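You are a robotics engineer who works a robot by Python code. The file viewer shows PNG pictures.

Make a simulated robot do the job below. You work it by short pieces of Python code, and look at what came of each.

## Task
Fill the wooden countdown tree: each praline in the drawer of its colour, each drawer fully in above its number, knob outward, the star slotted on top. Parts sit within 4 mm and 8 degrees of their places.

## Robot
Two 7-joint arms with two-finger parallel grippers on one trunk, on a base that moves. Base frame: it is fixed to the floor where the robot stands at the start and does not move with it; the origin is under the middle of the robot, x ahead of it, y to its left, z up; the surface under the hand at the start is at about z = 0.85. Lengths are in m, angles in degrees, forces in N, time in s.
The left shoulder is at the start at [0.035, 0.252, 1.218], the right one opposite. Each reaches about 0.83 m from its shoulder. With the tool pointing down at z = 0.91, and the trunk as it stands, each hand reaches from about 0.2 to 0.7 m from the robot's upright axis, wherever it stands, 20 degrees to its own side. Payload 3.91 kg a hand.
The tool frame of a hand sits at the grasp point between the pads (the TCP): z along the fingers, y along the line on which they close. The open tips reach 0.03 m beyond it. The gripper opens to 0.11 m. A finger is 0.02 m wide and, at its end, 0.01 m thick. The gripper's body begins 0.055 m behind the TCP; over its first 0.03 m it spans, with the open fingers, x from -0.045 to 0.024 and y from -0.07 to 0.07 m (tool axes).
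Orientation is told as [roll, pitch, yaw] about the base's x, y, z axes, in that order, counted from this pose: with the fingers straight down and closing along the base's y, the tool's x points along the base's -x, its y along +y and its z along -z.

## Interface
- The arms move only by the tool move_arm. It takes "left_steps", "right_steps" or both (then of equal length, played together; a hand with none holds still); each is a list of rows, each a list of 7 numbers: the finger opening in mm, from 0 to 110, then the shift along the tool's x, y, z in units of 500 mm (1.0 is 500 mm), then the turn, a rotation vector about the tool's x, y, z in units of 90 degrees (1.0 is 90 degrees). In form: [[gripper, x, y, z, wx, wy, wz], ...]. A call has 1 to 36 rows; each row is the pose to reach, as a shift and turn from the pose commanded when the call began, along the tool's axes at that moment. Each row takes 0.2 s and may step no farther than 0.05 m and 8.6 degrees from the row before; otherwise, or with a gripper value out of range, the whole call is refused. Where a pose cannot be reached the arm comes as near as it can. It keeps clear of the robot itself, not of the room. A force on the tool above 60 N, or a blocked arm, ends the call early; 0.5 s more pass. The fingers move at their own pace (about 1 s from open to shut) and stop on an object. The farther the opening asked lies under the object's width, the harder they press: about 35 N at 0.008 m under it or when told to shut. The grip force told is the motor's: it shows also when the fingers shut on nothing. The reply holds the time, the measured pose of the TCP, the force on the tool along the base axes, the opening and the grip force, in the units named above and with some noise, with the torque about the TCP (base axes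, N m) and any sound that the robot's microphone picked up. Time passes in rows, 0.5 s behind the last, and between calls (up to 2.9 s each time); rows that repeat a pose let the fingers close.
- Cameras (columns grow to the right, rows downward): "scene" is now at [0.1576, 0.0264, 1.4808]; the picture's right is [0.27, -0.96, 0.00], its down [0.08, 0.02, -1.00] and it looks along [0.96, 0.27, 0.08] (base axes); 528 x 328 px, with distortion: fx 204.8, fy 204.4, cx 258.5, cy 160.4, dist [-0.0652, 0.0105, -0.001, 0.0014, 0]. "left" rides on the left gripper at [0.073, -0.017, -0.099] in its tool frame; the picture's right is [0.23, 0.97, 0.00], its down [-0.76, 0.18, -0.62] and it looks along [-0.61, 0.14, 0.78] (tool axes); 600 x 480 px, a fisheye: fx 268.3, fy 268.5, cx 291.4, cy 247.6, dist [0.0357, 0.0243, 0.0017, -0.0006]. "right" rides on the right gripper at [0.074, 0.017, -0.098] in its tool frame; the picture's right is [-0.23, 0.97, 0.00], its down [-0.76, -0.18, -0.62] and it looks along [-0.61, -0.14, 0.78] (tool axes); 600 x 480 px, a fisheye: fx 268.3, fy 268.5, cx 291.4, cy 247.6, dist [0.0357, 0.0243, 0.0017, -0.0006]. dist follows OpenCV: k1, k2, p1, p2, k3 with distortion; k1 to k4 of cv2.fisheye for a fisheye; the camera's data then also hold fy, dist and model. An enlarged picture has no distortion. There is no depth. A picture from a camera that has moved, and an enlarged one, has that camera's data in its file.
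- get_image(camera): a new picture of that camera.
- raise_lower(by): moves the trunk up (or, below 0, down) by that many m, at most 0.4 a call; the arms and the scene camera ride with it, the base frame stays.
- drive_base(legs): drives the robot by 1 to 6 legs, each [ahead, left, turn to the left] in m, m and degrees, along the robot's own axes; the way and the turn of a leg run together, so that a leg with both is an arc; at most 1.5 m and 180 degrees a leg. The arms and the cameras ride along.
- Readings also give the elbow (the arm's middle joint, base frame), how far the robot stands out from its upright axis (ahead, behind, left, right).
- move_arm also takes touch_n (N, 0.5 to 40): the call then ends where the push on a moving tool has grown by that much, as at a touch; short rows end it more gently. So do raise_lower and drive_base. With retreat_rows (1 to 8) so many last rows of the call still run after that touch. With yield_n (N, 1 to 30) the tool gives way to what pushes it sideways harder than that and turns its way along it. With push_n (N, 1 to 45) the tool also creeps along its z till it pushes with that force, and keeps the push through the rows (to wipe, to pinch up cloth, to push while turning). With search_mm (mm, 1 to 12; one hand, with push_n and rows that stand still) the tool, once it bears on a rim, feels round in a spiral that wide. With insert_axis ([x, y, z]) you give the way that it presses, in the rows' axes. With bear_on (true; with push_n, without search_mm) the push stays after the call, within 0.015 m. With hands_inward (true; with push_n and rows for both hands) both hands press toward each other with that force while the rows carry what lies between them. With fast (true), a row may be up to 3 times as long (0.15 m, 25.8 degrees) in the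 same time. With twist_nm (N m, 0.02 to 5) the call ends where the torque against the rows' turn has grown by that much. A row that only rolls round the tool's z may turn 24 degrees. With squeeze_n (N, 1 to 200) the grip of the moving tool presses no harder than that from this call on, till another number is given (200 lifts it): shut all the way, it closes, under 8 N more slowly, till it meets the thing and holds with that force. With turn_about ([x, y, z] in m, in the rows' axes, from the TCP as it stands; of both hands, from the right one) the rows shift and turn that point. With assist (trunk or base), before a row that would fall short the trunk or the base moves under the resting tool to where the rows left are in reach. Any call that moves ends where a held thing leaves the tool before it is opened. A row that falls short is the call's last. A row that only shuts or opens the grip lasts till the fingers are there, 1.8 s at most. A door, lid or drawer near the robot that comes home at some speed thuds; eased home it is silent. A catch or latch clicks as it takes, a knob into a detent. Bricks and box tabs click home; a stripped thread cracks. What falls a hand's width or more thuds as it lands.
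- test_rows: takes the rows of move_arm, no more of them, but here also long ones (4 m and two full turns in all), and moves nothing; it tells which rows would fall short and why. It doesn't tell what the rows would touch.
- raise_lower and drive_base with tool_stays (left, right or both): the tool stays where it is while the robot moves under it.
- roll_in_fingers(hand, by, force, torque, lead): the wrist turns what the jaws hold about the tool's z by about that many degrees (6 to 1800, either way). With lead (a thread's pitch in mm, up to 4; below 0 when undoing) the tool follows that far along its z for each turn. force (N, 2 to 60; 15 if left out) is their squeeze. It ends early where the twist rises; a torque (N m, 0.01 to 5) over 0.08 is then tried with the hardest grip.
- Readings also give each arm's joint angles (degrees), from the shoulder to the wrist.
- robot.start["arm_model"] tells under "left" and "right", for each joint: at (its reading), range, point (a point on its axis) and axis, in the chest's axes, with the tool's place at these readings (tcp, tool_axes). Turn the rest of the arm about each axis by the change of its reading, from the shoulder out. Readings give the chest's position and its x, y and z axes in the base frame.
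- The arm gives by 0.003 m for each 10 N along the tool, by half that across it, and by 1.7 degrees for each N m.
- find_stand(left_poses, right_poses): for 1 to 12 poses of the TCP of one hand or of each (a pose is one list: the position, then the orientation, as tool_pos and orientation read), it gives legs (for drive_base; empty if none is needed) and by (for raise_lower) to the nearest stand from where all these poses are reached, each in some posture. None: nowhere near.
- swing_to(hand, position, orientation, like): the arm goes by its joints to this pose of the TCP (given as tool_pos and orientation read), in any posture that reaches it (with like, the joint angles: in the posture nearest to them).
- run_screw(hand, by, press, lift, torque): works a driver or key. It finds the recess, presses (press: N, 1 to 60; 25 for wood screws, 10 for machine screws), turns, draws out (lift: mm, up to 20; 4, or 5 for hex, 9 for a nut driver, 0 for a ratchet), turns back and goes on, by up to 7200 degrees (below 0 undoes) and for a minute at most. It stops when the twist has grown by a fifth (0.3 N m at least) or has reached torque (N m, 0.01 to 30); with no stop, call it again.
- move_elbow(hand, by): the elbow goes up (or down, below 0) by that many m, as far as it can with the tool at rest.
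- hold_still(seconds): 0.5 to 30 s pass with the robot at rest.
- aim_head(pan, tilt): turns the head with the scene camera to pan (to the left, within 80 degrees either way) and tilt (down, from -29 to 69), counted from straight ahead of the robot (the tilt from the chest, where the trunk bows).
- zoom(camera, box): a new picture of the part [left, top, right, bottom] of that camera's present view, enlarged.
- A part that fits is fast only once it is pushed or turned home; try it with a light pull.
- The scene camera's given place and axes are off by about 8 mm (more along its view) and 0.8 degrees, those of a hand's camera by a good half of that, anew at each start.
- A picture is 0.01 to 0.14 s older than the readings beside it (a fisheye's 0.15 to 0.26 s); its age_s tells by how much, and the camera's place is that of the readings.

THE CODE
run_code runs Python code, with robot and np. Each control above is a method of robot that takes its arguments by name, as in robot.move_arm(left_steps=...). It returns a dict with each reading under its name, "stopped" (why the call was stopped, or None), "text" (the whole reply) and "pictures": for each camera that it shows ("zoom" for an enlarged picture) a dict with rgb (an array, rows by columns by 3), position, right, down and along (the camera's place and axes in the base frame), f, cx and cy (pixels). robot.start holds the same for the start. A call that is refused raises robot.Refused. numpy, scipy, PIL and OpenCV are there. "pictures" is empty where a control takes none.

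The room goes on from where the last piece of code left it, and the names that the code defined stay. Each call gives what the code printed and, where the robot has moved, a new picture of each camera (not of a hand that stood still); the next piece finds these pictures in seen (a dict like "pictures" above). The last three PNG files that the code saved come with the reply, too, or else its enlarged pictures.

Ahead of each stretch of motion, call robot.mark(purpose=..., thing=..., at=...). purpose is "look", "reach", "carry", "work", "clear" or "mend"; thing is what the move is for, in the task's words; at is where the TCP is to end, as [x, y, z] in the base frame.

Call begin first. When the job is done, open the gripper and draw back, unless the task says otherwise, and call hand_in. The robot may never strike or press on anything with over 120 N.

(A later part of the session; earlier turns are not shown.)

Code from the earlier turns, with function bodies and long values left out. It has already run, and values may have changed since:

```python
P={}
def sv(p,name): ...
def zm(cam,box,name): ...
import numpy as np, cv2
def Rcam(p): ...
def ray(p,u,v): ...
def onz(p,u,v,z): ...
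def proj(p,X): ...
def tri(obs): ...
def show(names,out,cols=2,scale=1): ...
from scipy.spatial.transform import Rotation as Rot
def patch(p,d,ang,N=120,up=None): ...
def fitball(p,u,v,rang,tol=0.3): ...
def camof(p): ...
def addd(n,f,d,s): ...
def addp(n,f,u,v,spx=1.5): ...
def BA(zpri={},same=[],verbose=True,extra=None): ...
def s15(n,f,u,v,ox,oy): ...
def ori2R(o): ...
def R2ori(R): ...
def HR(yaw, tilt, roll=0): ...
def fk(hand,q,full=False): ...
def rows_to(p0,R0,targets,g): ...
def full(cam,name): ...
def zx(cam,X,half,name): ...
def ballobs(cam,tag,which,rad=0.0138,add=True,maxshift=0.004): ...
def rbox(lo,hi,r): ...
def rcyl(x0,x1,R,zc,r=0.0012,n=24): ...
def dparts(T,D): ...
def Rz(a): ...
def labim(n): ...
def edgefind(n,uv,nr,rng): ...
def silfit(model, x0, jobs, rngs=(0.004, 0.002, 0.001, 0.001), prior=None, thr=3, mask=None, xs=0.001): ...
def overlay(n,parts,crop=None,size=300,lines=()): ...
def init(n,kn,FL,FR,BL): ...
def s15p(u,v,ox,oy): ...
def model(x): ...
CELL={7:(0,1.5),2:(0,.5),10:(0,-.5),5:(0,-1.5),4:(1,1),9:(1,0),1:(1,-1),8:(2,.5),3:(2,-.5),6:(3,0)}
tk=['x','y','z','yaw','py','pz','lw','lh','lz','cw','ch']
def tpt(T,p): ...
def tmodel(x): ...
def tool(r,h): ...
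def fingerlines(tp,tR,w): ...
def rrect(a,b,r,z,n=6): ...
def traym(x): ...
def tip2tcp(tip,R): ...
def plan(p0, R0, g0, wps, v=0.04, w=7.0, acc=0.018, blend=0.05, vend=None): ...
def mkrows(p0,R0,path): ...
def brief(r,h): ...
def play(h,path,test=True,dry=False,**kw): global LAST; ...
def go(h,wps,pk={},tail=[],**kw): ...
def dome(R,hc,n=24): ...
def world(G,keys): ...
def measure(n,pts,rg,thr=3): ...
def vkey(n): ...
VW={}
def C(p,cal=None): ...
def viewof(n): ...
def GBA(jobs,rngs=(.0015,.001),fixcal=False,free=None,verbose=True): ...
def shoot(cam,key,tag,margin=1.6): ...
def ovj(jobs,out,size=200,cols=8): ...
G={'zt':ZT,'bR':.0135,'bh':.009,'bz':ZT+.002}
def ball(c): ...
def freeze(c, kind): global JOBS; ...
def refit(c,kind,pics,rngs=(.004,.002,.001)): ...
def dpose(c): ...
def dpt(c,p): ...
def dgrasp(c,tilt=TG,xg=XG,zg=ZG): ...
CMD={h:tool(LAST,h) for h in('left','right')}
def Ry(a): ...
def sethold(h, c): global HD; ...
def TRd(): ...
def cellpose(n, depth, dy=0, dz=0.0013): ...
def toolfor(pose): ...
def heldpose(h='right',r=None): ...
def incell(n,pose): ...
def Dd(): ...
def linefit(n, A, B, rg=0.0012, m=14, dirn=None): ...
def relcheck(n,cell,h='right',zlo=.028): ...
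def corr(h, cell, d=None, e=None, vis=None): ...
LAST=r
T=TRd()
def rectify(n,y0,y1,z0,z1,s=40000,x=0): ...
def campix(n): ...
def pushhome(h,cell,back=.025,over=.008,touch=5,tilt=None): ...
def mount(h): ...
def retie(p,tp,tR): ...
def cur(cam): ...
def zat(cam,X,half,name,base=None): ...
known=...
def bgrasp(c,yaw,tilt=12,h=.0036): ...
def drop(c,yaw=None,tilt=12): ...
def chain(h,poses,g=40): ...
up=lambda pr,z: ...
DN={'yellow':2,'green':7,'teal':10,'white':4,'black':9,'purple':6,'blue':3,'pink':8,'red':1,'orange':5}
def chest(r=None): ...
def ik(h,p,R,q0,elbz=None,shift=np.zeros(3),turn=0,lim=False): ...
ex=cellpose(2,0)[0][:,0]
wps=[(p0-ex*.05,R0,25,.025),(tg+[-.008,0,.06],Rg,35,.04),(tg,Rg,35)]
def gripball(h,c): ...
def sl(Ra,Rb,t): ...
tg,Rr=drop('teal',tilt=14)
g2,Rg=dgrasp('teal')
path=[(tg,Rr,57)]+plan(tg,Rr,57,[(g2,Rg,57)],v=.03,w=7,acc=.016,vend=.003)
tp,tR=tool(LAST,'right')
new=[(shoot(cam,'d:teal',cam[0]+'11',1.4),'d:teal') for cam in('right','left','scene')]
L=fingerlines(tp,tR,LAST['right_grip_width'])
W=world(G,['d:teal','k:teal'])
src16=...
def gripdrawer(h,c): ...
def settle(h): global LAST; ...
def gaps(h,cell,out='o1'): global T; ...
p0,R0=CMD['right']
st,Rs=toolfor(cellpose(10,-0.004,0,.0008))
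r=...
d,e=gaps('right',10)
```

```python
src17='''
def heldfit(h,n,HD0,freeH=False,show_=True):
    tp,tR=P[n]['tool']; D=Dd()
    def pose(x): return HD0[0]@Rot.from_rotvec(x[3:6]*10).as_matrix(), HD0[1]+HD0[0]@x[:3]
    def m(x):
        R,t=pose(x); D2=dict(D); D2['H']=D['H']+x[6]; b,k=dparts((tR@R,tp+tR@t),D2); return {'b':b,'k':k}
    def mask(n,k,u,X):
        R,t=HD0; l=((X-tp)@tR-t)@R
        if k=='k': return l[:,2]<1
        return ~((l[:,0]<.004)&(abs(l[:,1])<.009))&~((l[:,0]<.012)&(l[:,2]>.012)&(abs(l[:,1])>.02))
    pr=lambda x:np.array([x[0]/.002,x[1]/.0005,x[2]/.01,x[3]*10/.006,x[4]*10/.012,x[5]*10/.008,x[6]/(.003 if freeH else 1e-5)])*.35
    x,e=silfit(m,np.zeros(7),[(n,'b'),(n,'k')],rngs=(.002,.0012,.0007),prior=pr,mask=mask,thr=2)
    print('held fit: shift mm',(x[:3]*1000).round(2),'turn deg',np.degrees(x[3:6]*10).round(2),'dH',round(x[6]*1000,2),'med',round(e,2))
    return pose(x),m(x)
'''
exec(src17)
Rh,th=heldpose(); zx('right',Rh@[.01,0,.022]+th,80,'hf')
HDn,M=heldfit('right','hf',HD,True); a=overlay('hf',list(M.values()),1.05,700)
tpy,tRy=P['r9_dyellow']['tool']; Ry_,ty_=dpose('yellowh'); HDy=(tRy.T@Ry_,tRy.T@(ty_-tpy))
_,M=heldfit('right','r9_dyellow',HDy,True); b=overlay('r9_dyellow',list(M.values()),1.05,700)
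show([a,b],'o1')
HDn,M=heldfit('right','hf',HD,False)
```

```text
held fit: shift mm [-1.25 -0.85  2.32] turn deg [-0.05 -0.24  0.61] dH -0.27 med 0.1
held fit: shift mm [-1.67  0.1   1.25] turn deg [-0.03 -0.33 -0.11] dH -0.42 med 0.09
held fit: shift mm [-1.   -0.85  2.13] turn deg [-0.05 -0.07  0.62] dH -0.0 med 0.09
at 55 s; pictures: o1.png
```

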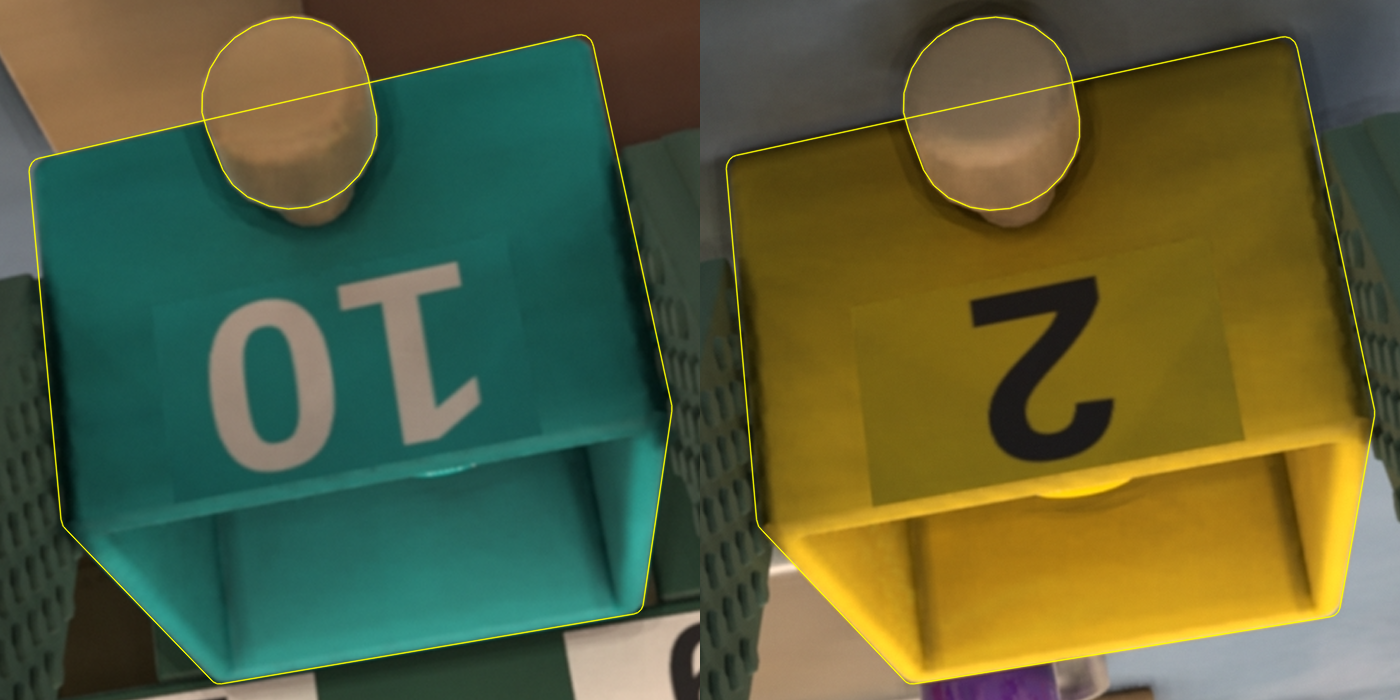

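```python
HDt=HDn
HDyf,_=heldfit('right','r9_dyellow',HDy,False)
tpf,tRf=known['right'][-1]
print('yellow at touch',incell(2,(tRf@HDyf[0],tpf+tRf@HDyf[1])))
n='r10_tL9'; P[n].pop('view',None); T=TRd(); g=lambda y,z:tpt(T,[-.0003,.5*T['py']+y,z]); zb=T['pz']+T['lz']-T['lh']/2; yi=T['py']/2-T['lw']/2
print('labels then',linefit(n,g(-yi,zb+.0015),g(-yi,zb+.007),dirn=[0,1,0],rg=.002),linefit(n,g(-yi-.002,zb),g(-yi-.009,zb),dirn=[0,0,1]))
n2='r10_tL4'; P[n2].pop('view',None); print(linefit(n2,g(yi,zb+.0015),g(yi,zb+.007),dirn=[0,1,0],rg=.002),linefit(n2,g(yi+.002,zb),g(yi+.009,zb),dirn=[0,0,1]))
viewof(n);viewof(n2)
print('view corr on r9',VW.get(P['r9_dyellow']['view']))
v=P['r9_dyellow'].pop('view'); HDyf,_=heldfit('right','r9_dyellow',HDy,False); P['r9_dyellow']['view']=v
print('yellow at touch, no view corr',incell(2,(tRf@HDyf[0],tpf+tRf@HDyf[1])))
HD=HDt; print('teal now',incell(10,heldpose()))
```

```text
held fit: shift mm [-1.26  0.07  0.93] turn deg [-0.04 -0.11 -0.08] dH -0.0 med 0.1
yellow at touch (array([-1.39, -0.66,  0.5 ]), array([0.37, 0.19, 0.14]))
labels then -0.0003073716376990137 0.00024566940551278525
0.00017993729279307404 -7.632115304577284e-05
view corr on r9 [-0.0004 -0.0001 -0.0003 -0.     -0.0005  0.0006]
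held fit: shift mm [-0.86  0.4   1.01] turn deg [-0.07 -0.11 -0.05] dH -0.0 med 0.1
yellow at touch, no view corr (array([-0.99, -0.3 ,  0.58]), array([0.34, 0.19, 0.18]))
teal now (array([-4.61, -1.14,  3.7 ]), array([-0.54,  0.03,  0.48]))
at 55 s; pictures: none, as the robot has not moved
```

```python
def insert(h,cell,e,depth=.034,dz=.00135,touch=5):
    ly=np.nanmean([v for k,v in e.items() if k[1]=='y']); lz=np.nanmean([v for k,v in e.items() if k[1]=='z'])
    f=corr(h,cell,vis=(-ly,-lz,0)); d0=incell(cell,heldpose(h))[0][0]/1000
    a=f(min(d0,-.004),0,dz); b=f(-.0025,0,dz); c=f(depth,0,dz)
    path=[(a[0],a[1],42),(b[0],b[1],42)]+plan(b[0],b[1],42,[(c[0],c[1],42)],v=.005,acc=.003,vend=.003)
    r=play(h,path,touch_n=touch); print(incell(cell,heldpose(h))); return r
robot.mark(purpose="work", thing="teal drawer", at=list(toolfor(cellpose(10,.034))[0]))
r=insert('right',10,e)
```

```text
seen dy,dz,yaw [-0.49  0.41  0.  ]
total offset at rear [ 0.4  -1.4   1.11] [-0.5   0.07 -0.14]
right t 57.7 pos [0.5991, -0.2103, 0.9921] ori [0.4, -34.9, 2.0] F [0.0, 1.0, -0.3] T [-0.01, 0.03, -0.03] w 0.0492 gf 20.9 
  q [100.3, 53.1, -91.7, 81.0, -111.3, 51.7, -146.5] elb [0.2073, -0.3321, 1.1888] out [0.676, 0.28, 0.436, 0.566] stopped None
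   ["right joints allow a turn about the tool's z of: [330.0, -30.0]"]
   err mm [ 2.  -1.3  1.2] deg [-0.22  0.21 -0.19]
(array([35.41, -0.37,  1.18]), array([ 0.28,  0.12, -0.05]))
at 58 s; pictures: scene, right
```

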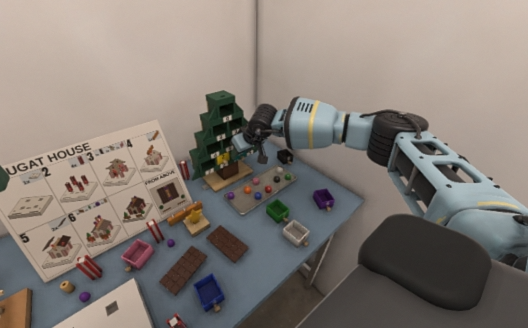

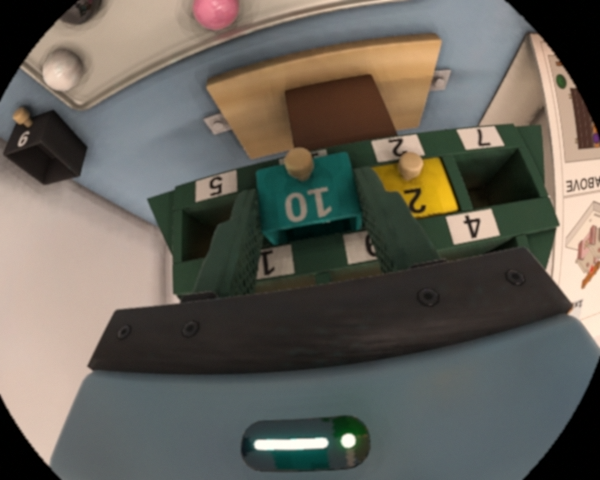

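```python
robot.mark(purpose="work", thing="teal drawer", at=list(CMD['right'][0]+[.004,0,-.003]))
r=pushhome('right',10)
def scoop(c,yaw,shift,g=31,tilt=7,fwd=0):
    tg,R=bgrasp(c,yaw,tilt,h=.0034); sv_=Rz(4.2)@[0,shift,0]; tg=tg+Rz(yaw)@[fwd,0,0]
    return [(tg+[-.004,0,.06],R,g,.035),(tg+[0,0,.0075],R,g,.002),(tg+sv_*.7+[0,0,.0058],R,g,.002),(tg+sv_,R,g)]
p0,R0=CMD['right']; wps=[(p0-ex*.05,R0,25,.025)]+scoop('green',-8,.004,fwd=-.001)
print(chain('right',[w[:2] for w in wps]))
```

```text
right t 60.8 pos [0.5741, -0.2097, 0.9879] ori [0.4, -35.0, 1.8] F [-0.2, -0.4, 0.0] T [-0.01, -0.01, -0.03] w 0.0254 gf 0.0 
  q [99.6, 57.2, -91.9, 88.2, -114.2, 52.2, -142.4] elb [0.1925, -0.3445, 1.191] out [0.65, 0.28, 0.436, 0.582] stopped None
   ["right joints allow a turn about the tool's z of: [360.0, -30.0]"]
   err mm [2.3 0.6 0. ] deg [-0.22  0.11 -0.39]
right t 63.0 pos [0.6014, -0.2092, 0.9894] ori [0.3, -34.9, 2.1] F [-0.1, -0.5, 0.4] T [-0.01, 0.01, 0.01] w 0.0254 gf 0.1 
  q [100.3, 52.2, -92.6, 79.7, -110.8, 50.8, -146.7] elb [0.2101, -0.3281, 1.1876] out [0.679, 0.28, 0.437, 0.563] stopped stopped in row 8 (right hand): the force on the tool changed by as much as was asked; the commanded pose now lies on the row's line, as far along as the tool got
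   ["right joints allow a turn about the tool's z of: [360.0, -20.0]", "stopped in row 8 (right hand): the force on the tool changed by as much as was asked; the commanded pose now lies on the row's line, as far along as the tool got"]
   err mm [-5.9 -0.7  1.5] deg [-0.31  0.21 -0.14]
finger corner past the face by mm -0.27508027091074827
every row is in reach
at 63 s; pictures: scene, right
```

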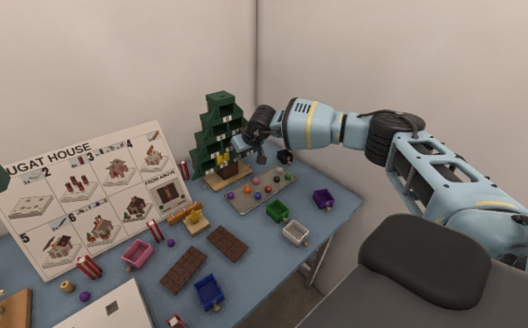

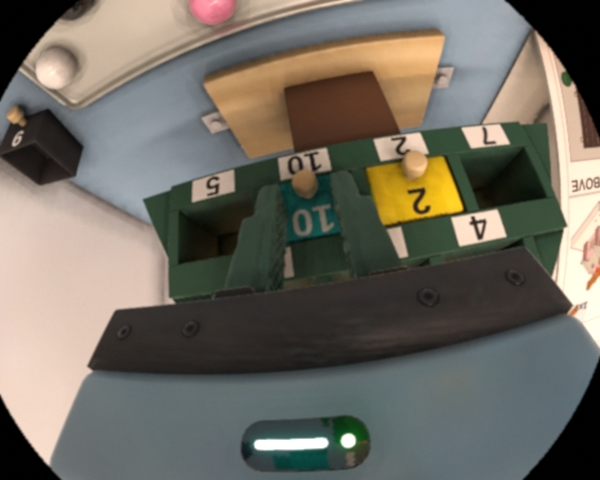

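```python
robot.mark(purpose="reach", thing="green praline", at=list(wps[-1][0]))
r=go('right',wps[:3],pk=dict(v=.035,acc=.014,vend=.002))
tp,tR=tool(LAST,'right'); print('tip over floor',(tp+.03*tR[:,2]-ball('green'))*1000)
X=ball('green')+[0,0,.01]
zx('right',X,70,'a1'); zx('scene',tpt(TRd(),[0,0,.02]),28,'a2'); zx('left',tpt(TRd(),[0,0,.02]),40,'a3')
L=fingerlines(tp,tR,LAST['right_grip_width']); W=world(G,['b:green'])
show([overlay('a1',list(W.values()),1.1,600,lines=L),'a2','a3'],'o1',cols=3)
```

```text
right t 65.4 pos [0.498, -0.356, 0.893] ori [0.0, -7.3, -7.9] F [-0.7, -0.1, 0.0] T [0.0, -0.01, 0.02] w 0.0304 gf 0.1 
  q [94.0, 58.2, -95.7, 63.3, -90.3, 65.3, -166.3] elb [0.1789, -0.351, 1.171] out [0.588, 0.28, 0.437, 0.591] stopped None
   ["right joints allow a turn about the tool's z of: [330.0, 0.0]"]
   err mm [ 2.1  1.4 -1.5] deg [-0.04 -0.3   0.1 ]
tip over floor [1.7606 1.451  9.4417]
at 65 s; pictures: scene, right, o1.png
```

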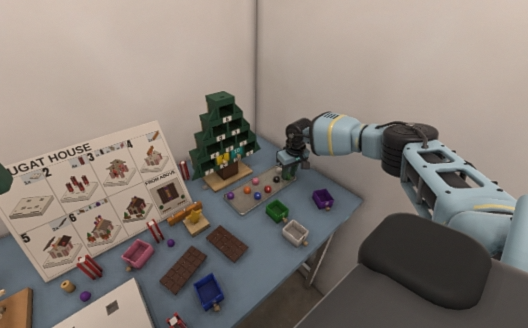

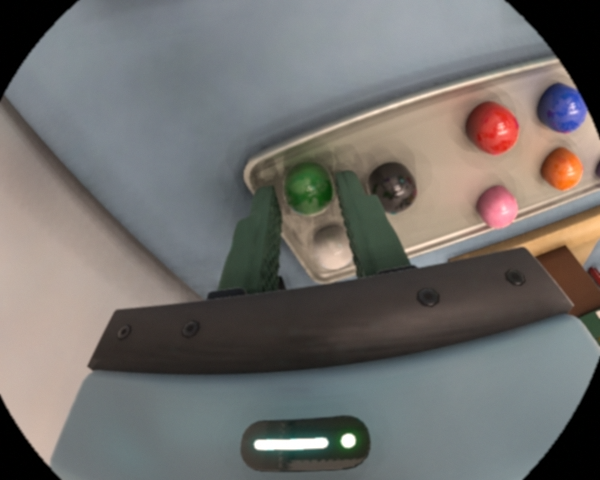

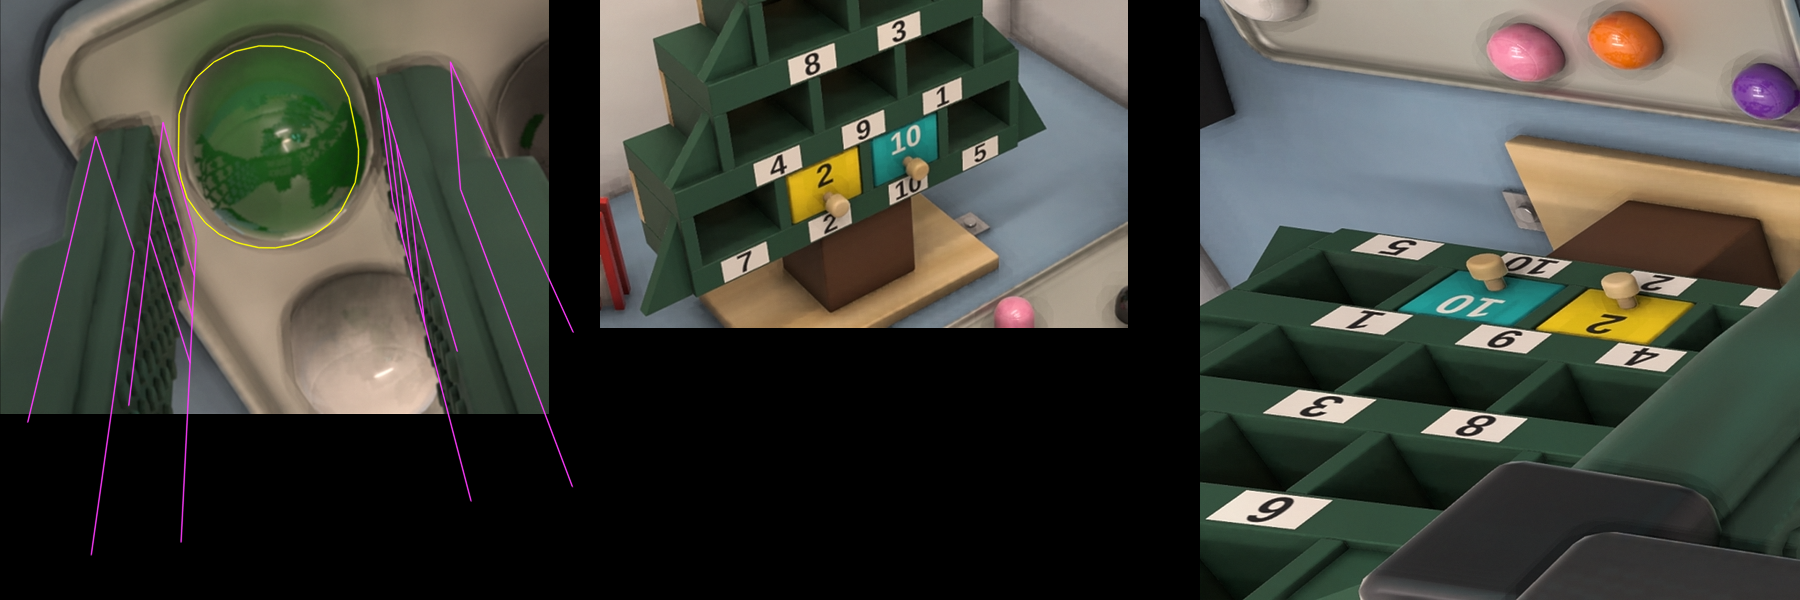

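```python
CMD['right']=tool(LAST,'right'); p0,R0=CMD['right']; tg=wps[-1][0]+[0,.0005,0]
path=[(p0+(tg-p0)*np.array([.6,.7,.2]),R0,31),(p0+(tg-p0)*np.array([1,1,.7]),R0,31),(tg,R0,31)]
r=play('right',path,touch_n=6)
tp,tR=tool(LAST,'right'); print('tip over floor',(tp+.03*tR[:,2]-ball('green'))*1000)
assert not r['stopped'] and (tp+.03*tR[:,2]-ball('green'))[2]<.0052
gripball('right','green')
tp,tR=tool(LAST,'right')
zx('right',X,70,'a1'); L=fingerlines(tp,tR,LAST['right_grip_width'])
show([overlay('a1',list(W.values()),1.1,600,lines=L)],'o1',cols=3)
```

```text
right t 66.3 pos [0.4958, -0.3534, 0.8874] ori [0.0, -7.4, -7.8] F [0.7, -1.1, 0.1] T [0.01, -0.03, 0.0] w 0.0304 gf 0.0 
  q [93.4, 58.2, -95.8, 63.9, -90.7, 64.6, -165.6] elb [0.1798, -0.3499, 1.1702] out [0.586, 0.28, 0.437, 0.59] stopped None
   ["right joints allow a turn about the tool's z of: [330.0, 0.0]"]
   err mm [ 0.2 -0.5  0.4] deg [-0.01 -0.1   0.1 ]
tip over floor [-0.3871  4.0505  3.8484]
right t 67.1 pos [0.4959, -0.3532, 0.8875] ori [0.0, -7.4, -7.8] F [-0.4, 0.2, 0.0] T [0.01, -0.04, -0.03] w 0.0264 gf 6.9 
  q [93.4, 58.2, -95.8, 63.9, -90.7, 64.6, -165.6] elb [0.1798, -0.3499, 1.1702] out [0.586, 0.28, 0.437, 0.59] stopped None
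   ["right joints allow a turn about the tool's z of: [330.0, 0.0]"]
   err mm [ 0.3 -0.3  0.5] deg [-0.01 -0.1   0.1 ]
at 67 s; pictures: scene, right, o1.png
```

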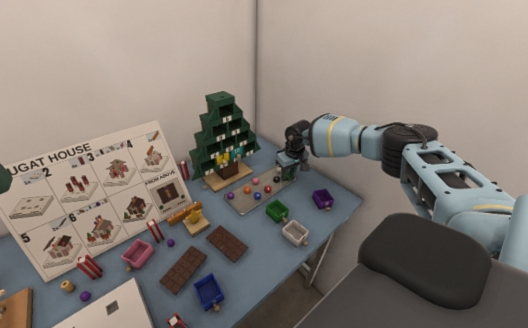

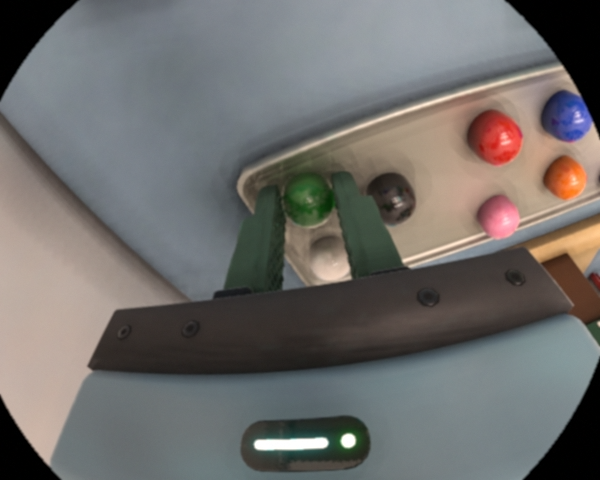

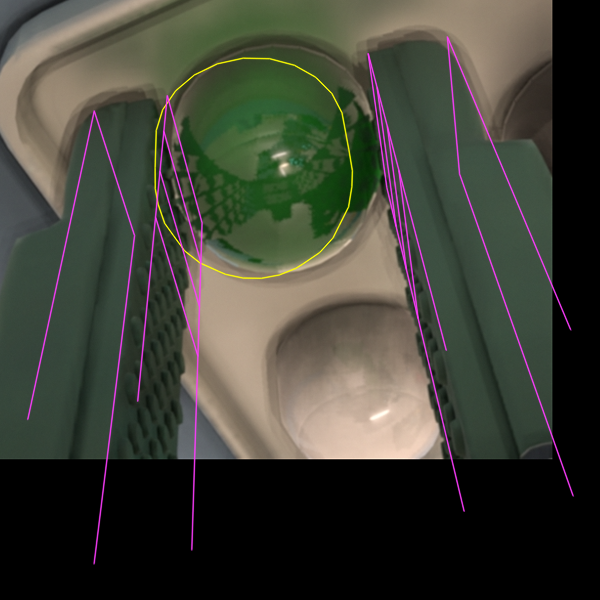

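```python
def todrawer(h,c,tilt0,gopen=60,tilt=35,yaw=None,lift=(-.012,0,.065),via=None):
    p0,R0=CMD[h]; tg,Rr=drop(c,yaw,tilt=tilt0); dirn=(p0-tg)*[1,1,0]; dirn/=np.linalg.norm(dirn)
    robot.mark(purpose="carry", thing=c+" praline", at=list(tg))
    r=go(h,[(p0+lift,R0,22,.04)]+(via or [])+[(tg+dirn*.012+[0,0,.03],Rr,22,.035),(tg,Rr,22)],pk=dict(v=.04,acc=.015,vend=.003))
    tp,tR=tool(LAST,h); print('tip in drawer frame',dpose(c)[0].T@(tp+.03*tR[:,2]-dpose(c)[1])*1000)
    assert r[h+'_grip_width']>.0245 and np.linalg.norm(tp-tg)<.004
    g2,Rg=dgrasp(c,tilt)
    path=[(tg,Rr,gopen)]+plan(tg,Rr,gopen,[(g2,Rg,gopen)],v=.03,w=7,acc=.016,vend=.003)
    robot.mark(purpose="reach", thing=c+" drawer", at=list(g2))
    r=play(h,path); lookdrawer(h,c)
def lookdrawer(h,c):
    tp,tR=tool(LAST,h)
    new=[(shoot(cam,'d:'+c,cam[0]+'t',1.4),'d:'+c) for cam in('right','left','scene')]
    L=fingerlines(tp,tR,LAST[h+'_grip_width']); W=world(G,['d:'+c,'k:'+c])
    show([overlay(n,list(W.values()),1.1,450,lines=L) for n,k in new],'o1',cols=3)
todrawer('right','green',7)
```

```text
right t 69.4 pos [0.3923, -0.2098, 0.92] ori [0.2, -7.0, 2.1] F [-0.4, -0.8, -0.3] T [-0.01, -0.01, 0.03] w 0.0264 gf 7.1 
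  q [98.8, 69.4, -99.2, 109.5, -103.1, 69.6, -139.4] elb [0.1287, -0.3854, 1.1916] out [0.482, 0.28, 0.436, 0.623] stopped None
   ["right joints allow a turn about the tool's z of: [310.0, -30.0]"]
   err mm [ 0.7 -0.6  1.5] deg [ 0.2   0.01 -0.03]
tip in drawer frame [29.9899 -0.5019 40.1729]
right t 71.8 pos [0.3595, -0.2107, 0.891] ori [0.1, -34.7, 1.8] F [-0.5, -0.1, 0.7] T [-0.02, 0.01, 0.02] w 0.0602 gf 0.1 
  q [85.7, 81.9, -102.1, 126.7, -148.9, 47.0, -111.6] elb [0.0518, -0.4109, 1.1818] out [0.436, 0.28, 0.437, 0.647] stopped None
   ["right joints allow a turn about the tool's z of: [290.0, -60.0]"]
   err mm [ 0.7 -0.2  0.4] deg [ 0.07  0.3  -0.3 ]
at 72 s; pictures: scene, right, o1.png
```

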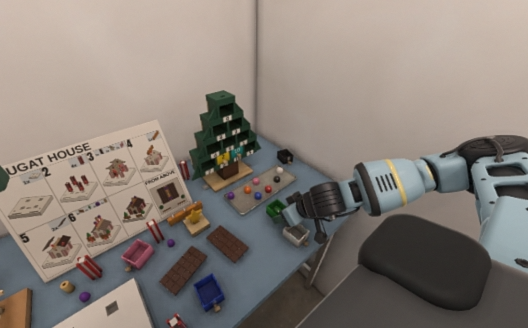

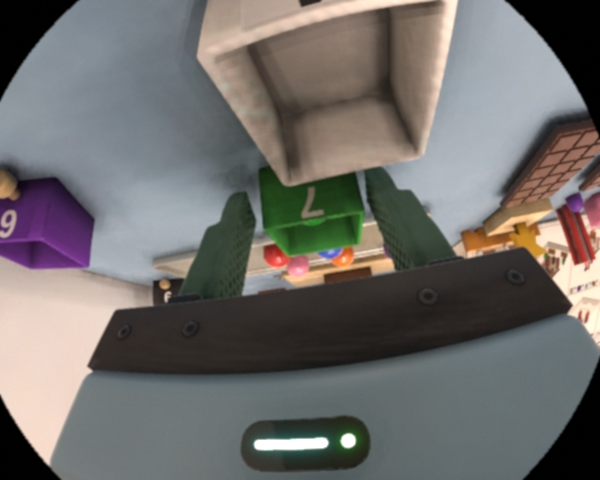

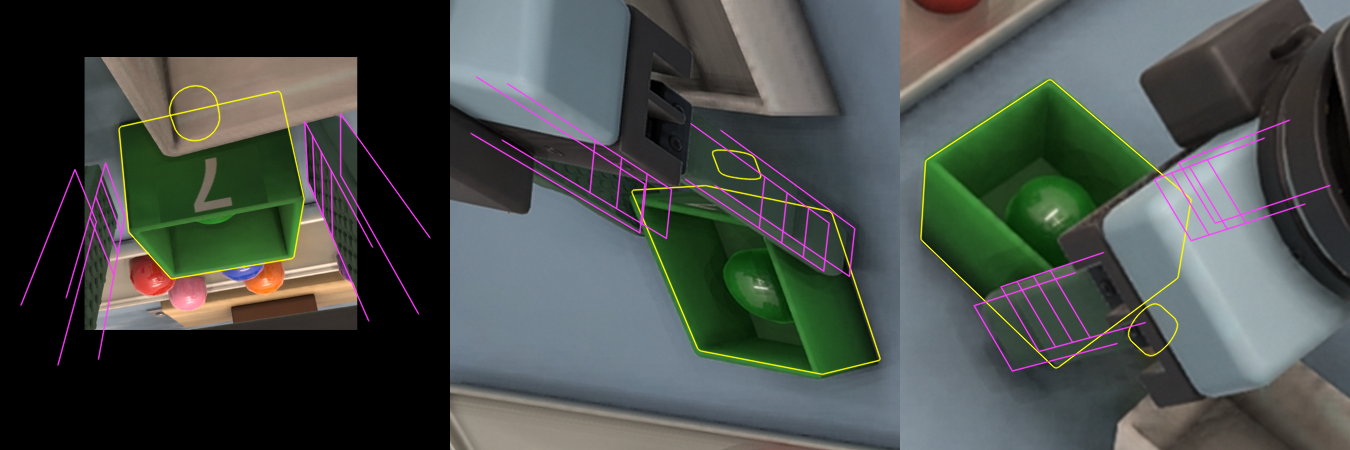

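```python
def tocell(h,c,via=None,lift=(0.006,0,.075),grip=True):
    global HD
    cell=DN[c]
    if grip: gripdrawer(h,c)
    p0,R0=CMD[h]; st,Rs=toolfor(cellpose(cell,-0.004,0,0))
    robot.mark(purpose="carry", thing=c+" drawer", at=list(st))
    wps=([(p0+lift,R0,42,.045)] if lift is not None else [])+(via or [])+[(st-ex*.06,Rs,42,.04),(st,Rs,42)]
    r=go(h,wps,pk=dict(v=.038,acc=.012,vend=.002))
    settle(h); return measurecell(h,cell)
def measurecell(h,cell):
    global HD
    Rh,th=heldpose(h); zx(h,Rh@[.01,0,.022]+th,80,'hf')
    HD,M=heldfit(h,'hf',HD,False)
    d,e=gaps(h,cell); return e
e=tocell('right','green')
```

```text
right t 72.8 pos [0.3598, -0.2109, 0.8909] ori [-0.1, -34.9, 2.0] F [0.6, 0.1, -0.1] T [0.04, 0.01, 0.0] w 0.0496 gf 20.6 
  q [85.5, 81.9, -102.0, 126.8, -149.7, 47.1, -111.2] elb [0.0518, -0.4109, 1.1818] out [0.437, 0.28, 0.436, 0.647] stopped None
   ["right joints allow a turn about the tool's z of: [290.0, -60.0]"]
   err mm [ 1.  -0.4  0.3] deg [-0.09  0.1  -0.21]
drawer in tool [0.0183 0.0006 0.037 ] off-square deg [ 0.211 -0.082]
right t 75.5 pos [0.5548, -0.095, 0.9913] ori [-0.1, -34.9, 3.0] F [0.4, -0.6, -0.3] T [-0.02, 0.0, -0.02] w 0.0496 gf 20.4 
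  q [99.4, 48.4, -91.9, 97.7, -124.2, 61.1, -124.4] elb [0.2254, -0.3126, 1.1844] out [0.631, 0.28, 0.437, 0.55] stopped None
   ["right joints allow a turn about the tool's z of: [340.0, -50.0]"]
   err mm [ 1.5 -0.8  0. ] deg [-0.08 -0.    0.05]
settled right [0.5549, -0.0951, 0.9914] [-0.1, -34.9, 3.0] [0.0, -0.9, 0.5] err [ 1.6 -0.9  0.1]
held fit: shift mm [-0.62 -0.8   0.51] turn deg [ 0.02 -0.02  0.17] dH 0.0 med 0.07
drawer {'L': 0.26, 'R': -0.03, 'top': 0.04} labels {'ry': -0.68, 'rz': -1.05}
model (array([-3.09, -1.63,  0.64]), array([-0.06, -0.02,  0.22]))
at 76 s; pictures: scene, right, o1.png
```

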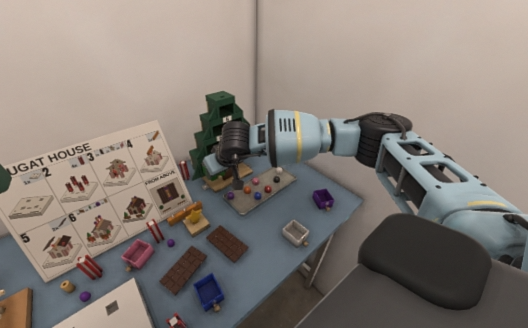

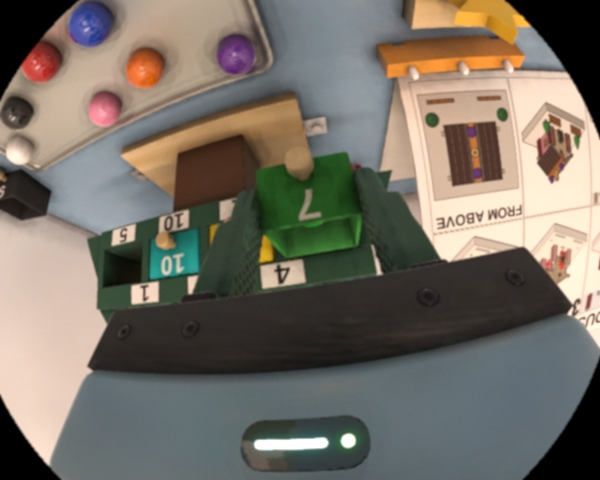

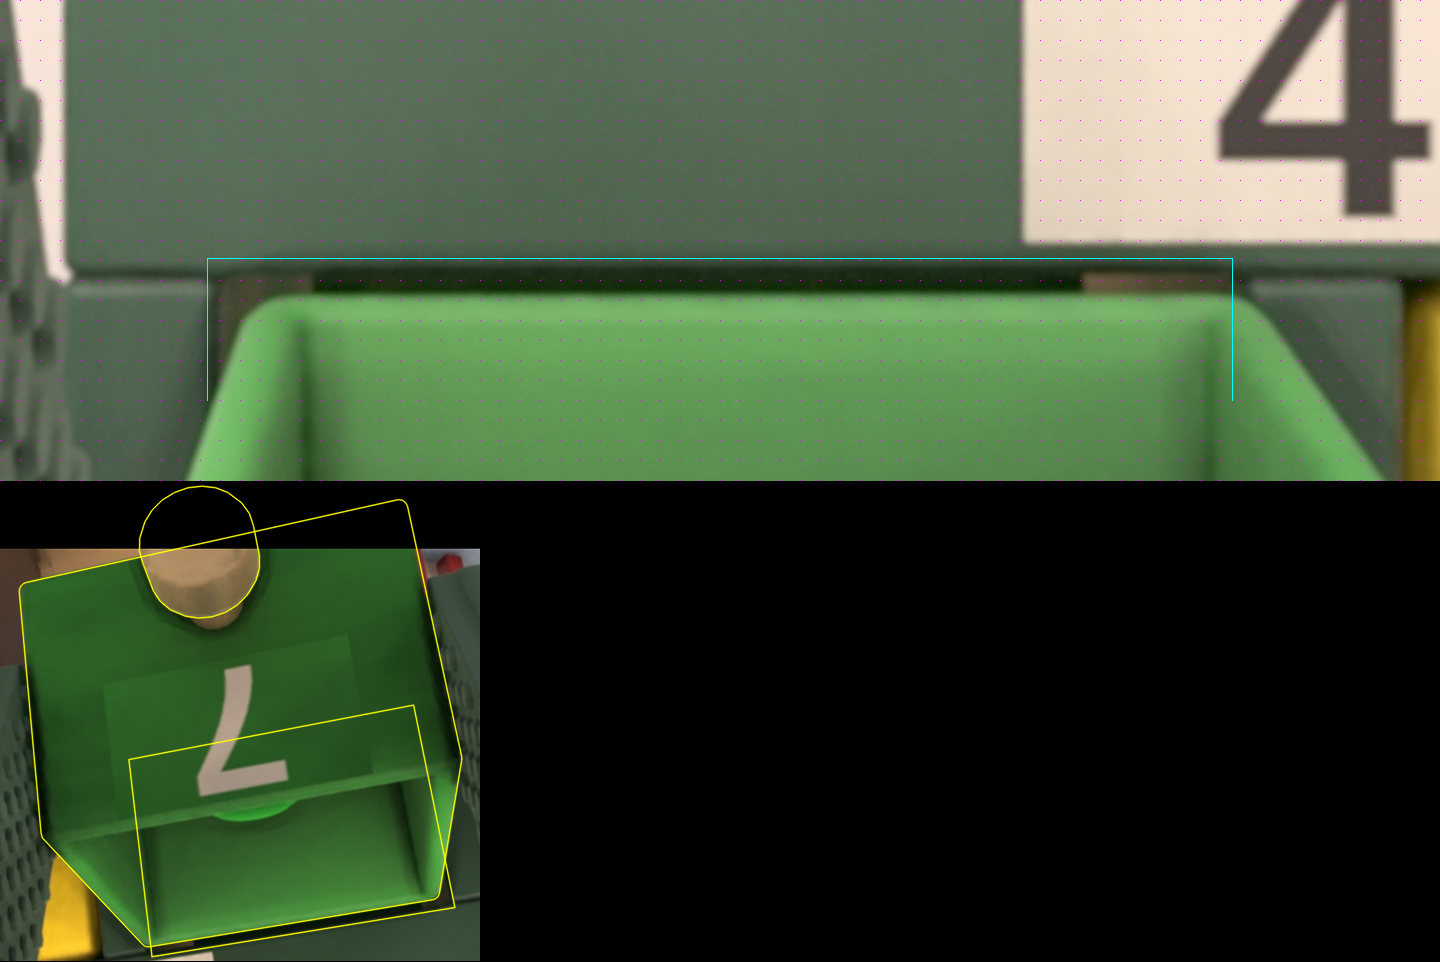

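```python
def inandhome(h,c,e,**kw):
    cell=DN[c]
    robot.mark(purpose="work", thing=c+" drawer", at=list(toolfor(cellpose(cell,G['DL']))[0]-ex*.018))
    r=insert(h,cell,e)
    assert not r['stopped'] and incell(cell,heldpose(h))[0][0]>30
    return pushhome(h,cell,**kw)
r=inandhome('right','green',e)
p0,R0=CMD['right']
for yw in(-8,-12):
    wps=[(p0-ex*.06,R0,25,.03)]+scoop('white',yw,.0065,fwd=-.001)
    print(chain('right',[w[:2] for w in wps]+[up(wps[-1][:2],.06),up(drop('white',tilt=7),.03),drop('white',tilt=7),dgrasp('white',30),(dgrasp('white',30)[0]+[.02,0,.06],dgrasp('white',30)[1])]))
```

```text
seen dy,dz,yaw [0.68 1.05 0.  ]
total offset at rear [ 1.53 -0.32  1.15] [-0.08 -0.    0.05]
right t 78.7 pos [0.5911, -0.0928, 0.9916] ori [0.0, -34.7, 2.8] F [-1.0, 2.0, -0.3] T [-0.02, 0.02, 0.13] w 0.0496 gf 20.4 
  q [99.4, 43.3, -91.2, 87.6, -121.4, 59.2, -129.3] elb [0.246, -0.2893, 1.1869] out [0.668, 0.28, 0.437, 0.527] stopped None
   ["right joints allow a turn about the tool's z of: [340.0, -50.0]"]
   err mm [ 0.8 -1.6  0.6] deg [-0.07  0.17  0.12]
(array([33.04, -1.26,  0.61]), array([0.02, 0.18, 0.08]))
right t 81.6 pos [0.5659, -0.0947, 0.9884] ori [0.0, -34.6, 2.7] F [0.6, 1.3, 0.0] T [-0.02, -0.01, 0.04] w 0.0253 gf 0.0 
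  q [98.9, 46.8, -91.5, 94.5, -123.7, 60.5, -125.6] elb [0.2315, -0.3104, 1.1834] out [0.642, 0.28, 0.437, 0.543] stopped None
   ["right joints allow a turn about the tool's z of: [340.0, -50.0]"]
   err mm [ 0.8 -2.3  0.4] deg [-0.07  0.27  0.02]
right t 83.9 pos [0.5975, -0.0915, 0.9882] ori [0.0, -34.8, 2.7] F [-0.1, -0.5, 0.3] T [0.01, -0.03, 0.01] w 0.0253 gf 0.0 
  q [98.9, 42.5, -90.9, 85.9, -121.3, 58.7, -130.2] elb [0.2499, -0.2867, 1.1839] out [0.673, 0.28, 0.437, 0.523] stopped stopped in row 9 (right hand): the force on the tool changed by as much as was asked; the commanded pose now lies on the row's line, as far along as the tool got
   ["right joints allow a turn about the tool's z of: [340.0, -50.0]", "stopped in row 9 (right hand): the force on the tool changed by as much as was asked; the commanded pose now lies on the row's line, as far along as the tool got"]
   err mm [-5.6 -1.   0.2] deg [-0.06  0.07  0.02]
finger corner past the face by mm 1.7452446375685073
right hand would fall short: row 3, 4, 5 (row 3: joint 7 at its end (1 is at the shoulder); short by 0.02 m and 0.0 degrees; another posture of the arm reaches the last pose; with assist the robot looks for a place from which the rows are in reach)
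every row is in reach
at 84 s; pictures: scene, right
```

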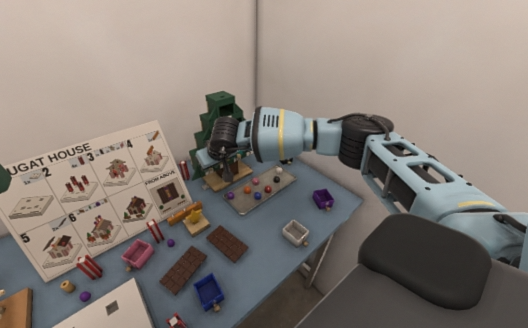

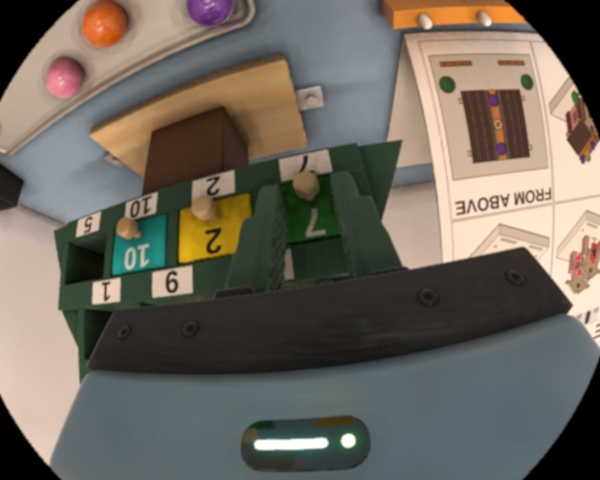

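```python
wps=[(p0-ex*.06,R0,25,.03)]+scoop('white',-14,.007,fwd=.0005)
wps[1]=(wps[1][0]+[-.01,0,.005],)+wps[1][1:]
for tl in (35,32):
    print(tl,chain('right',[w[:2] for w in wps]+[up(wps[-1][:2],.06),up(drop('white',tilt=7),.03),drop('white',tilt=7),dgrasp('white',tl),(dgrasp('white',tl)[0]+[.03,0,.06],dgrasp('white',tl)[1])]))
robot.mark(purpose="reach", thing="white praline", at=list(wps[-1][0]))
r=go('right',wps[:3],pk=dict(v=.038,acc=.014,vend=.002))
def ballview(h,c):
    tp,tR=tool(LAST,h); print('tip over floor',(tp+.03*tR[:,2]-ball(c))*1000)
    zx(h,ball(c)+[0,0,.01],75,'a1'); L=fingerlines(tp,tR,LAST[h+'_grip_width']); W=world(G,['b:'+c])
    show([overlay('a1',list(W.values()),1.1,500,lines=L)],'o1',cols=3)
ballview('right','white')
```

```text
35 every row is in reach
32 every row is in reach
right t 86.8 pos [0.5425, -0.3566, 0.8944] ori [0.1, -7.2, -14.0] F [0.6, -0.9, 0.2] T [0.01, 0.01, -0.01] w 0.0302 gf 0.0 
  q [91.5, 47.3, -87.6, 44.9, -92.5, 69.5, -168.2] elb [0.2241, -0.3079, 1.153] out [0.635, 0.28, 0.437, 0.583] stopped None
   ["right joints allow a turn about the tool's z of: [340.0, 0.0]"]
   err mm [-2.7 -0.6 -0.1] deg [ 0.05 -0.22  0.01]
tip over floor [-1.61   -0.8137 10.8351]
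at 87 s; pictures: scene, right, o1.png
```

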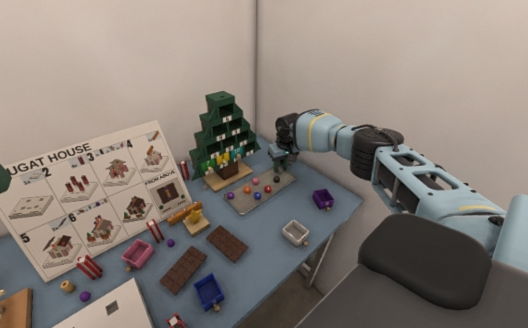

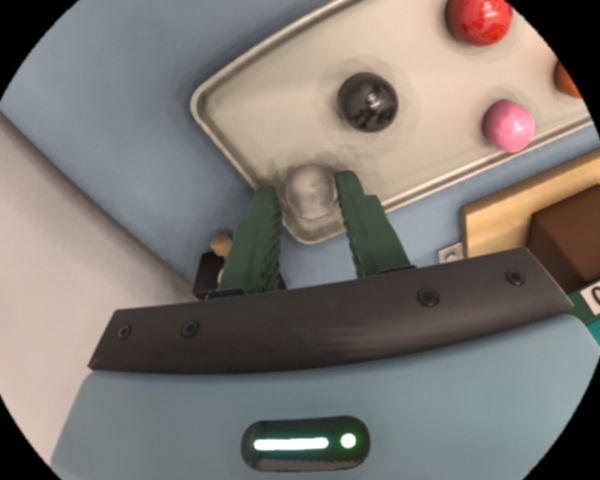

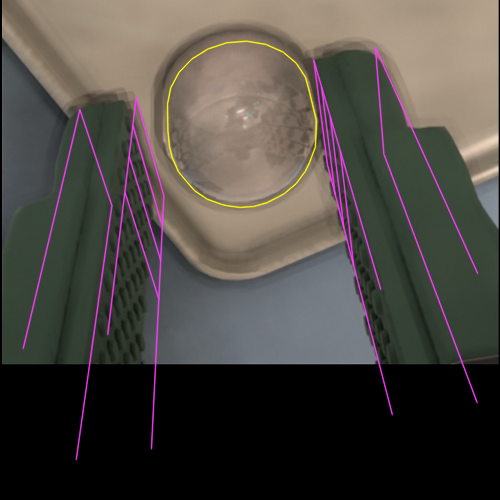

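```python
def scoopin(h,c,tg,g=31):
    CMD[h]=tool(LAST,h); p0,R0=CMD[h]
    path=[(p0+(tg-p0)*np.array([.6,.45,.2]),R0,g),(p0+(tg-p0)*np.array([1,.9,.32]),R0,g),(p0+(tg-p0)*np.array([1,1,.7]),R0,g),(tg,R0,g)]
    r=play(h,path,touch_n=6)
    tp,tR=tool(LAST,h); print('tip over floor',(tp+.03*tR[:,2]-ball(c))*1000)
    assert not r['stopped'] and (tp+.03*tR[:,2]-ball(c))[2]<.0052
    gripball(h,c); ballview(h,c)
scoopin('right','white',wps[-1][0]+[.0005,0,0])
```

```text
right t 88.0 pos [0.5459, -0.3493, 0.8865] ori [0.1, -7.2, -14.0] F [0.2, -0.9, 0.1] T [-0.03, 0.01, -0.03] w 0.0302 gf 0.0 
  q [90.8, 46.6, -87.7, 45.1, -92.8, 68.8, -167.2] elb [0.2258, -0.3057, 1.1541] out [0.637, 0.28, 0.437, 0.575] stopped None
   ["right joints allow a turn about the tool's z of: [340.0, 0.0]"]
   err mm [ 0.7 -0.3 -0.5] deg [0. 0. 0.]
tip over floor [1.79   6.4863 2.9351]
right t 88.8 pos [0.5457, -0.3489, 0.8891] ori [0.1, -7.2, -14.0] F [0.0, -0.7, 0.7] T [-0.04, -0.01, 0.02] w 0.0263 gf 7.0 
  q [90.9, 46.6, -87.7, 45.2, -92.8, 68.8, -167.1] elb [0.2264, -0.3035, 1.1539] out [0.637, 0.28, 0.437, 0.575] stopped None
   ["right joints allow a turn about the tool's z of: [340.0, 0.0]"]
   err mm [0.5 0.1 2.1] deg [0. 0. 0.]
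tip over floor [1.59   6.8863 5.5351]
at 89 s; pictures: scene, right, o1.png
```

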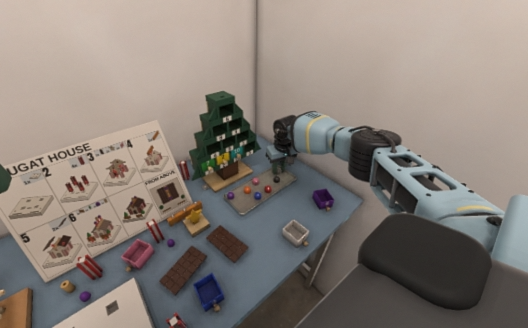

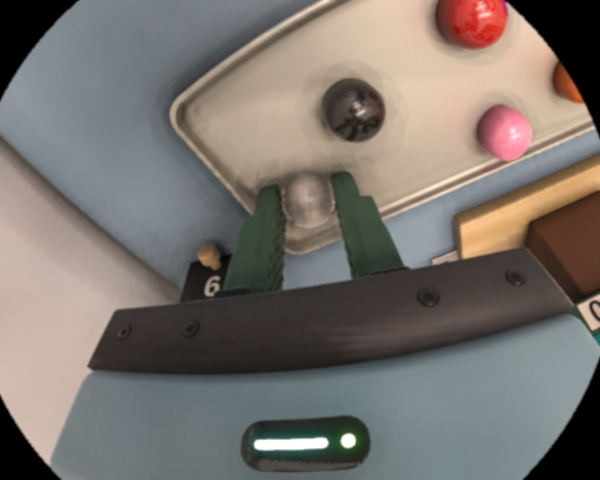

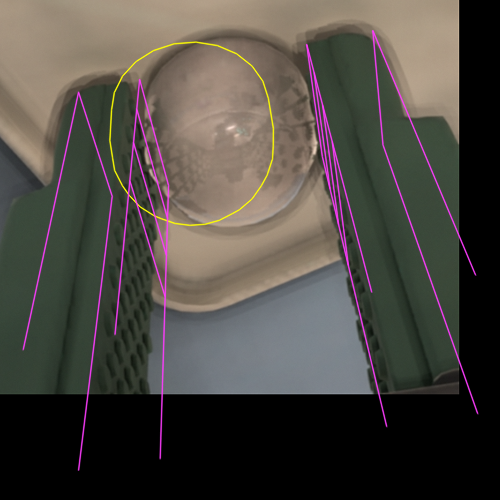

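```python
todrawer('right','white',7,tilt=33,lift=(-.025,0.005,.065))
```

```text
right t 91.5 pos [0.2997, -0.1942, 0.9208] ori [0.1, -7.0, 6.3] F [-1.2, 0.0, -1.0] T [-0.01, 0.03, 0.02] w 0.0263 gf 6.5 
  q [89.1, 80.3, -93.3, 128.5, -110.3, 70.9, -134.8] elb [0.0655, -0.4071, 1.1904] out [0.405, 0.28, 0.437, 0.643] stopped None
   ["right joints allow a turn about the tool's z of: [300.0, -30.0]"]
   err mm [2.3 2.6 2.3] deg [ 0.1   0.01 -0.16]
tip in drawer frame [31.896   2.3383 40.9727]
Traceback (most recent call last):
  File "code64", line 1, in <module>
    todrawer('right','white',7,tilt=33,lift=(-.025,0.005,.065))
    ~~~~~~~~^^^^^^^^^^^^^^^^^^^^^^^^^^^^^^^^^^^^^^^^^^^^^^^^^^^
  File "code59", line 6, in todrawer
    assert r[h+'_grip_width']>.0245 and np.linalg.norm(tp-tg)<.004
           ^^^^^^^^^^^^^^^^^^^^^^^^^^^^^^^^^^^^^^^^^^^^^^^^^^^^^^^
AssertionError
at 92 s; pictures: scene, right
```

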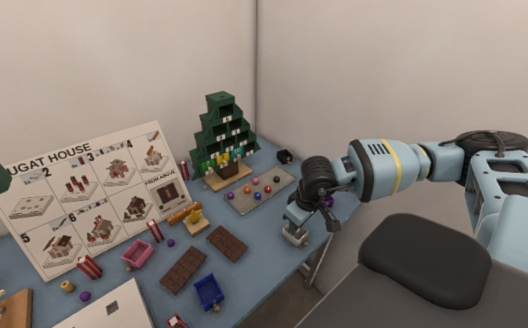

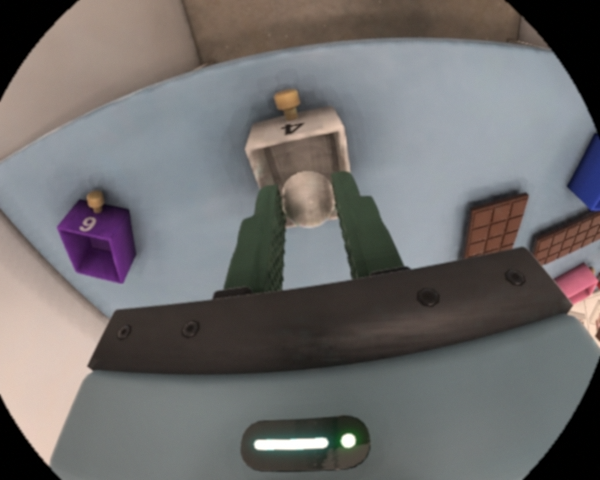

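```python
h='right';c='white'
CMD[h]=(CMD[h][0]+[.0015,.002,.002],CMD[h][1]); tg,Rr=drop(c,tilt=7); g2,Rg=dgrasp(c,33)
robot.mark(purpose="carry", thing="white praline", at=list(tg))
path=[(tg,Rr,22),(tg,Rr,60)]+plan(tg,Rr,60,[(g2,Rg,60)],v=.03,w=7,acc=.016,vend=.003)
r=play(h,path); lookdrawer(h,c)
```

```text
right t 93.8 pos [0.2662, -0.2016, 0.8911] ori [0.2, -32.8, 6.1] F [0.2, 0.2, 0.1] T [0.01, -0.04, 0.02] w 0.0601 gf 0.0 
  q [75.9, 92.8, -102.2, 139.7, -159.3, 45.3, -109.8] elb [-0.01, -0.4149, 1.2037] out [0.405, 0.28, 0.437, 0.654] stopped None
   ["right joints allow a turn about the tool's z of: [280.0, -60.0]"]
   err mm [ 0.6 -1.2 -0.1] deg [ 0.15  0.22 -0.26]
at 94 s; pictures: scene, right, o1.png
```

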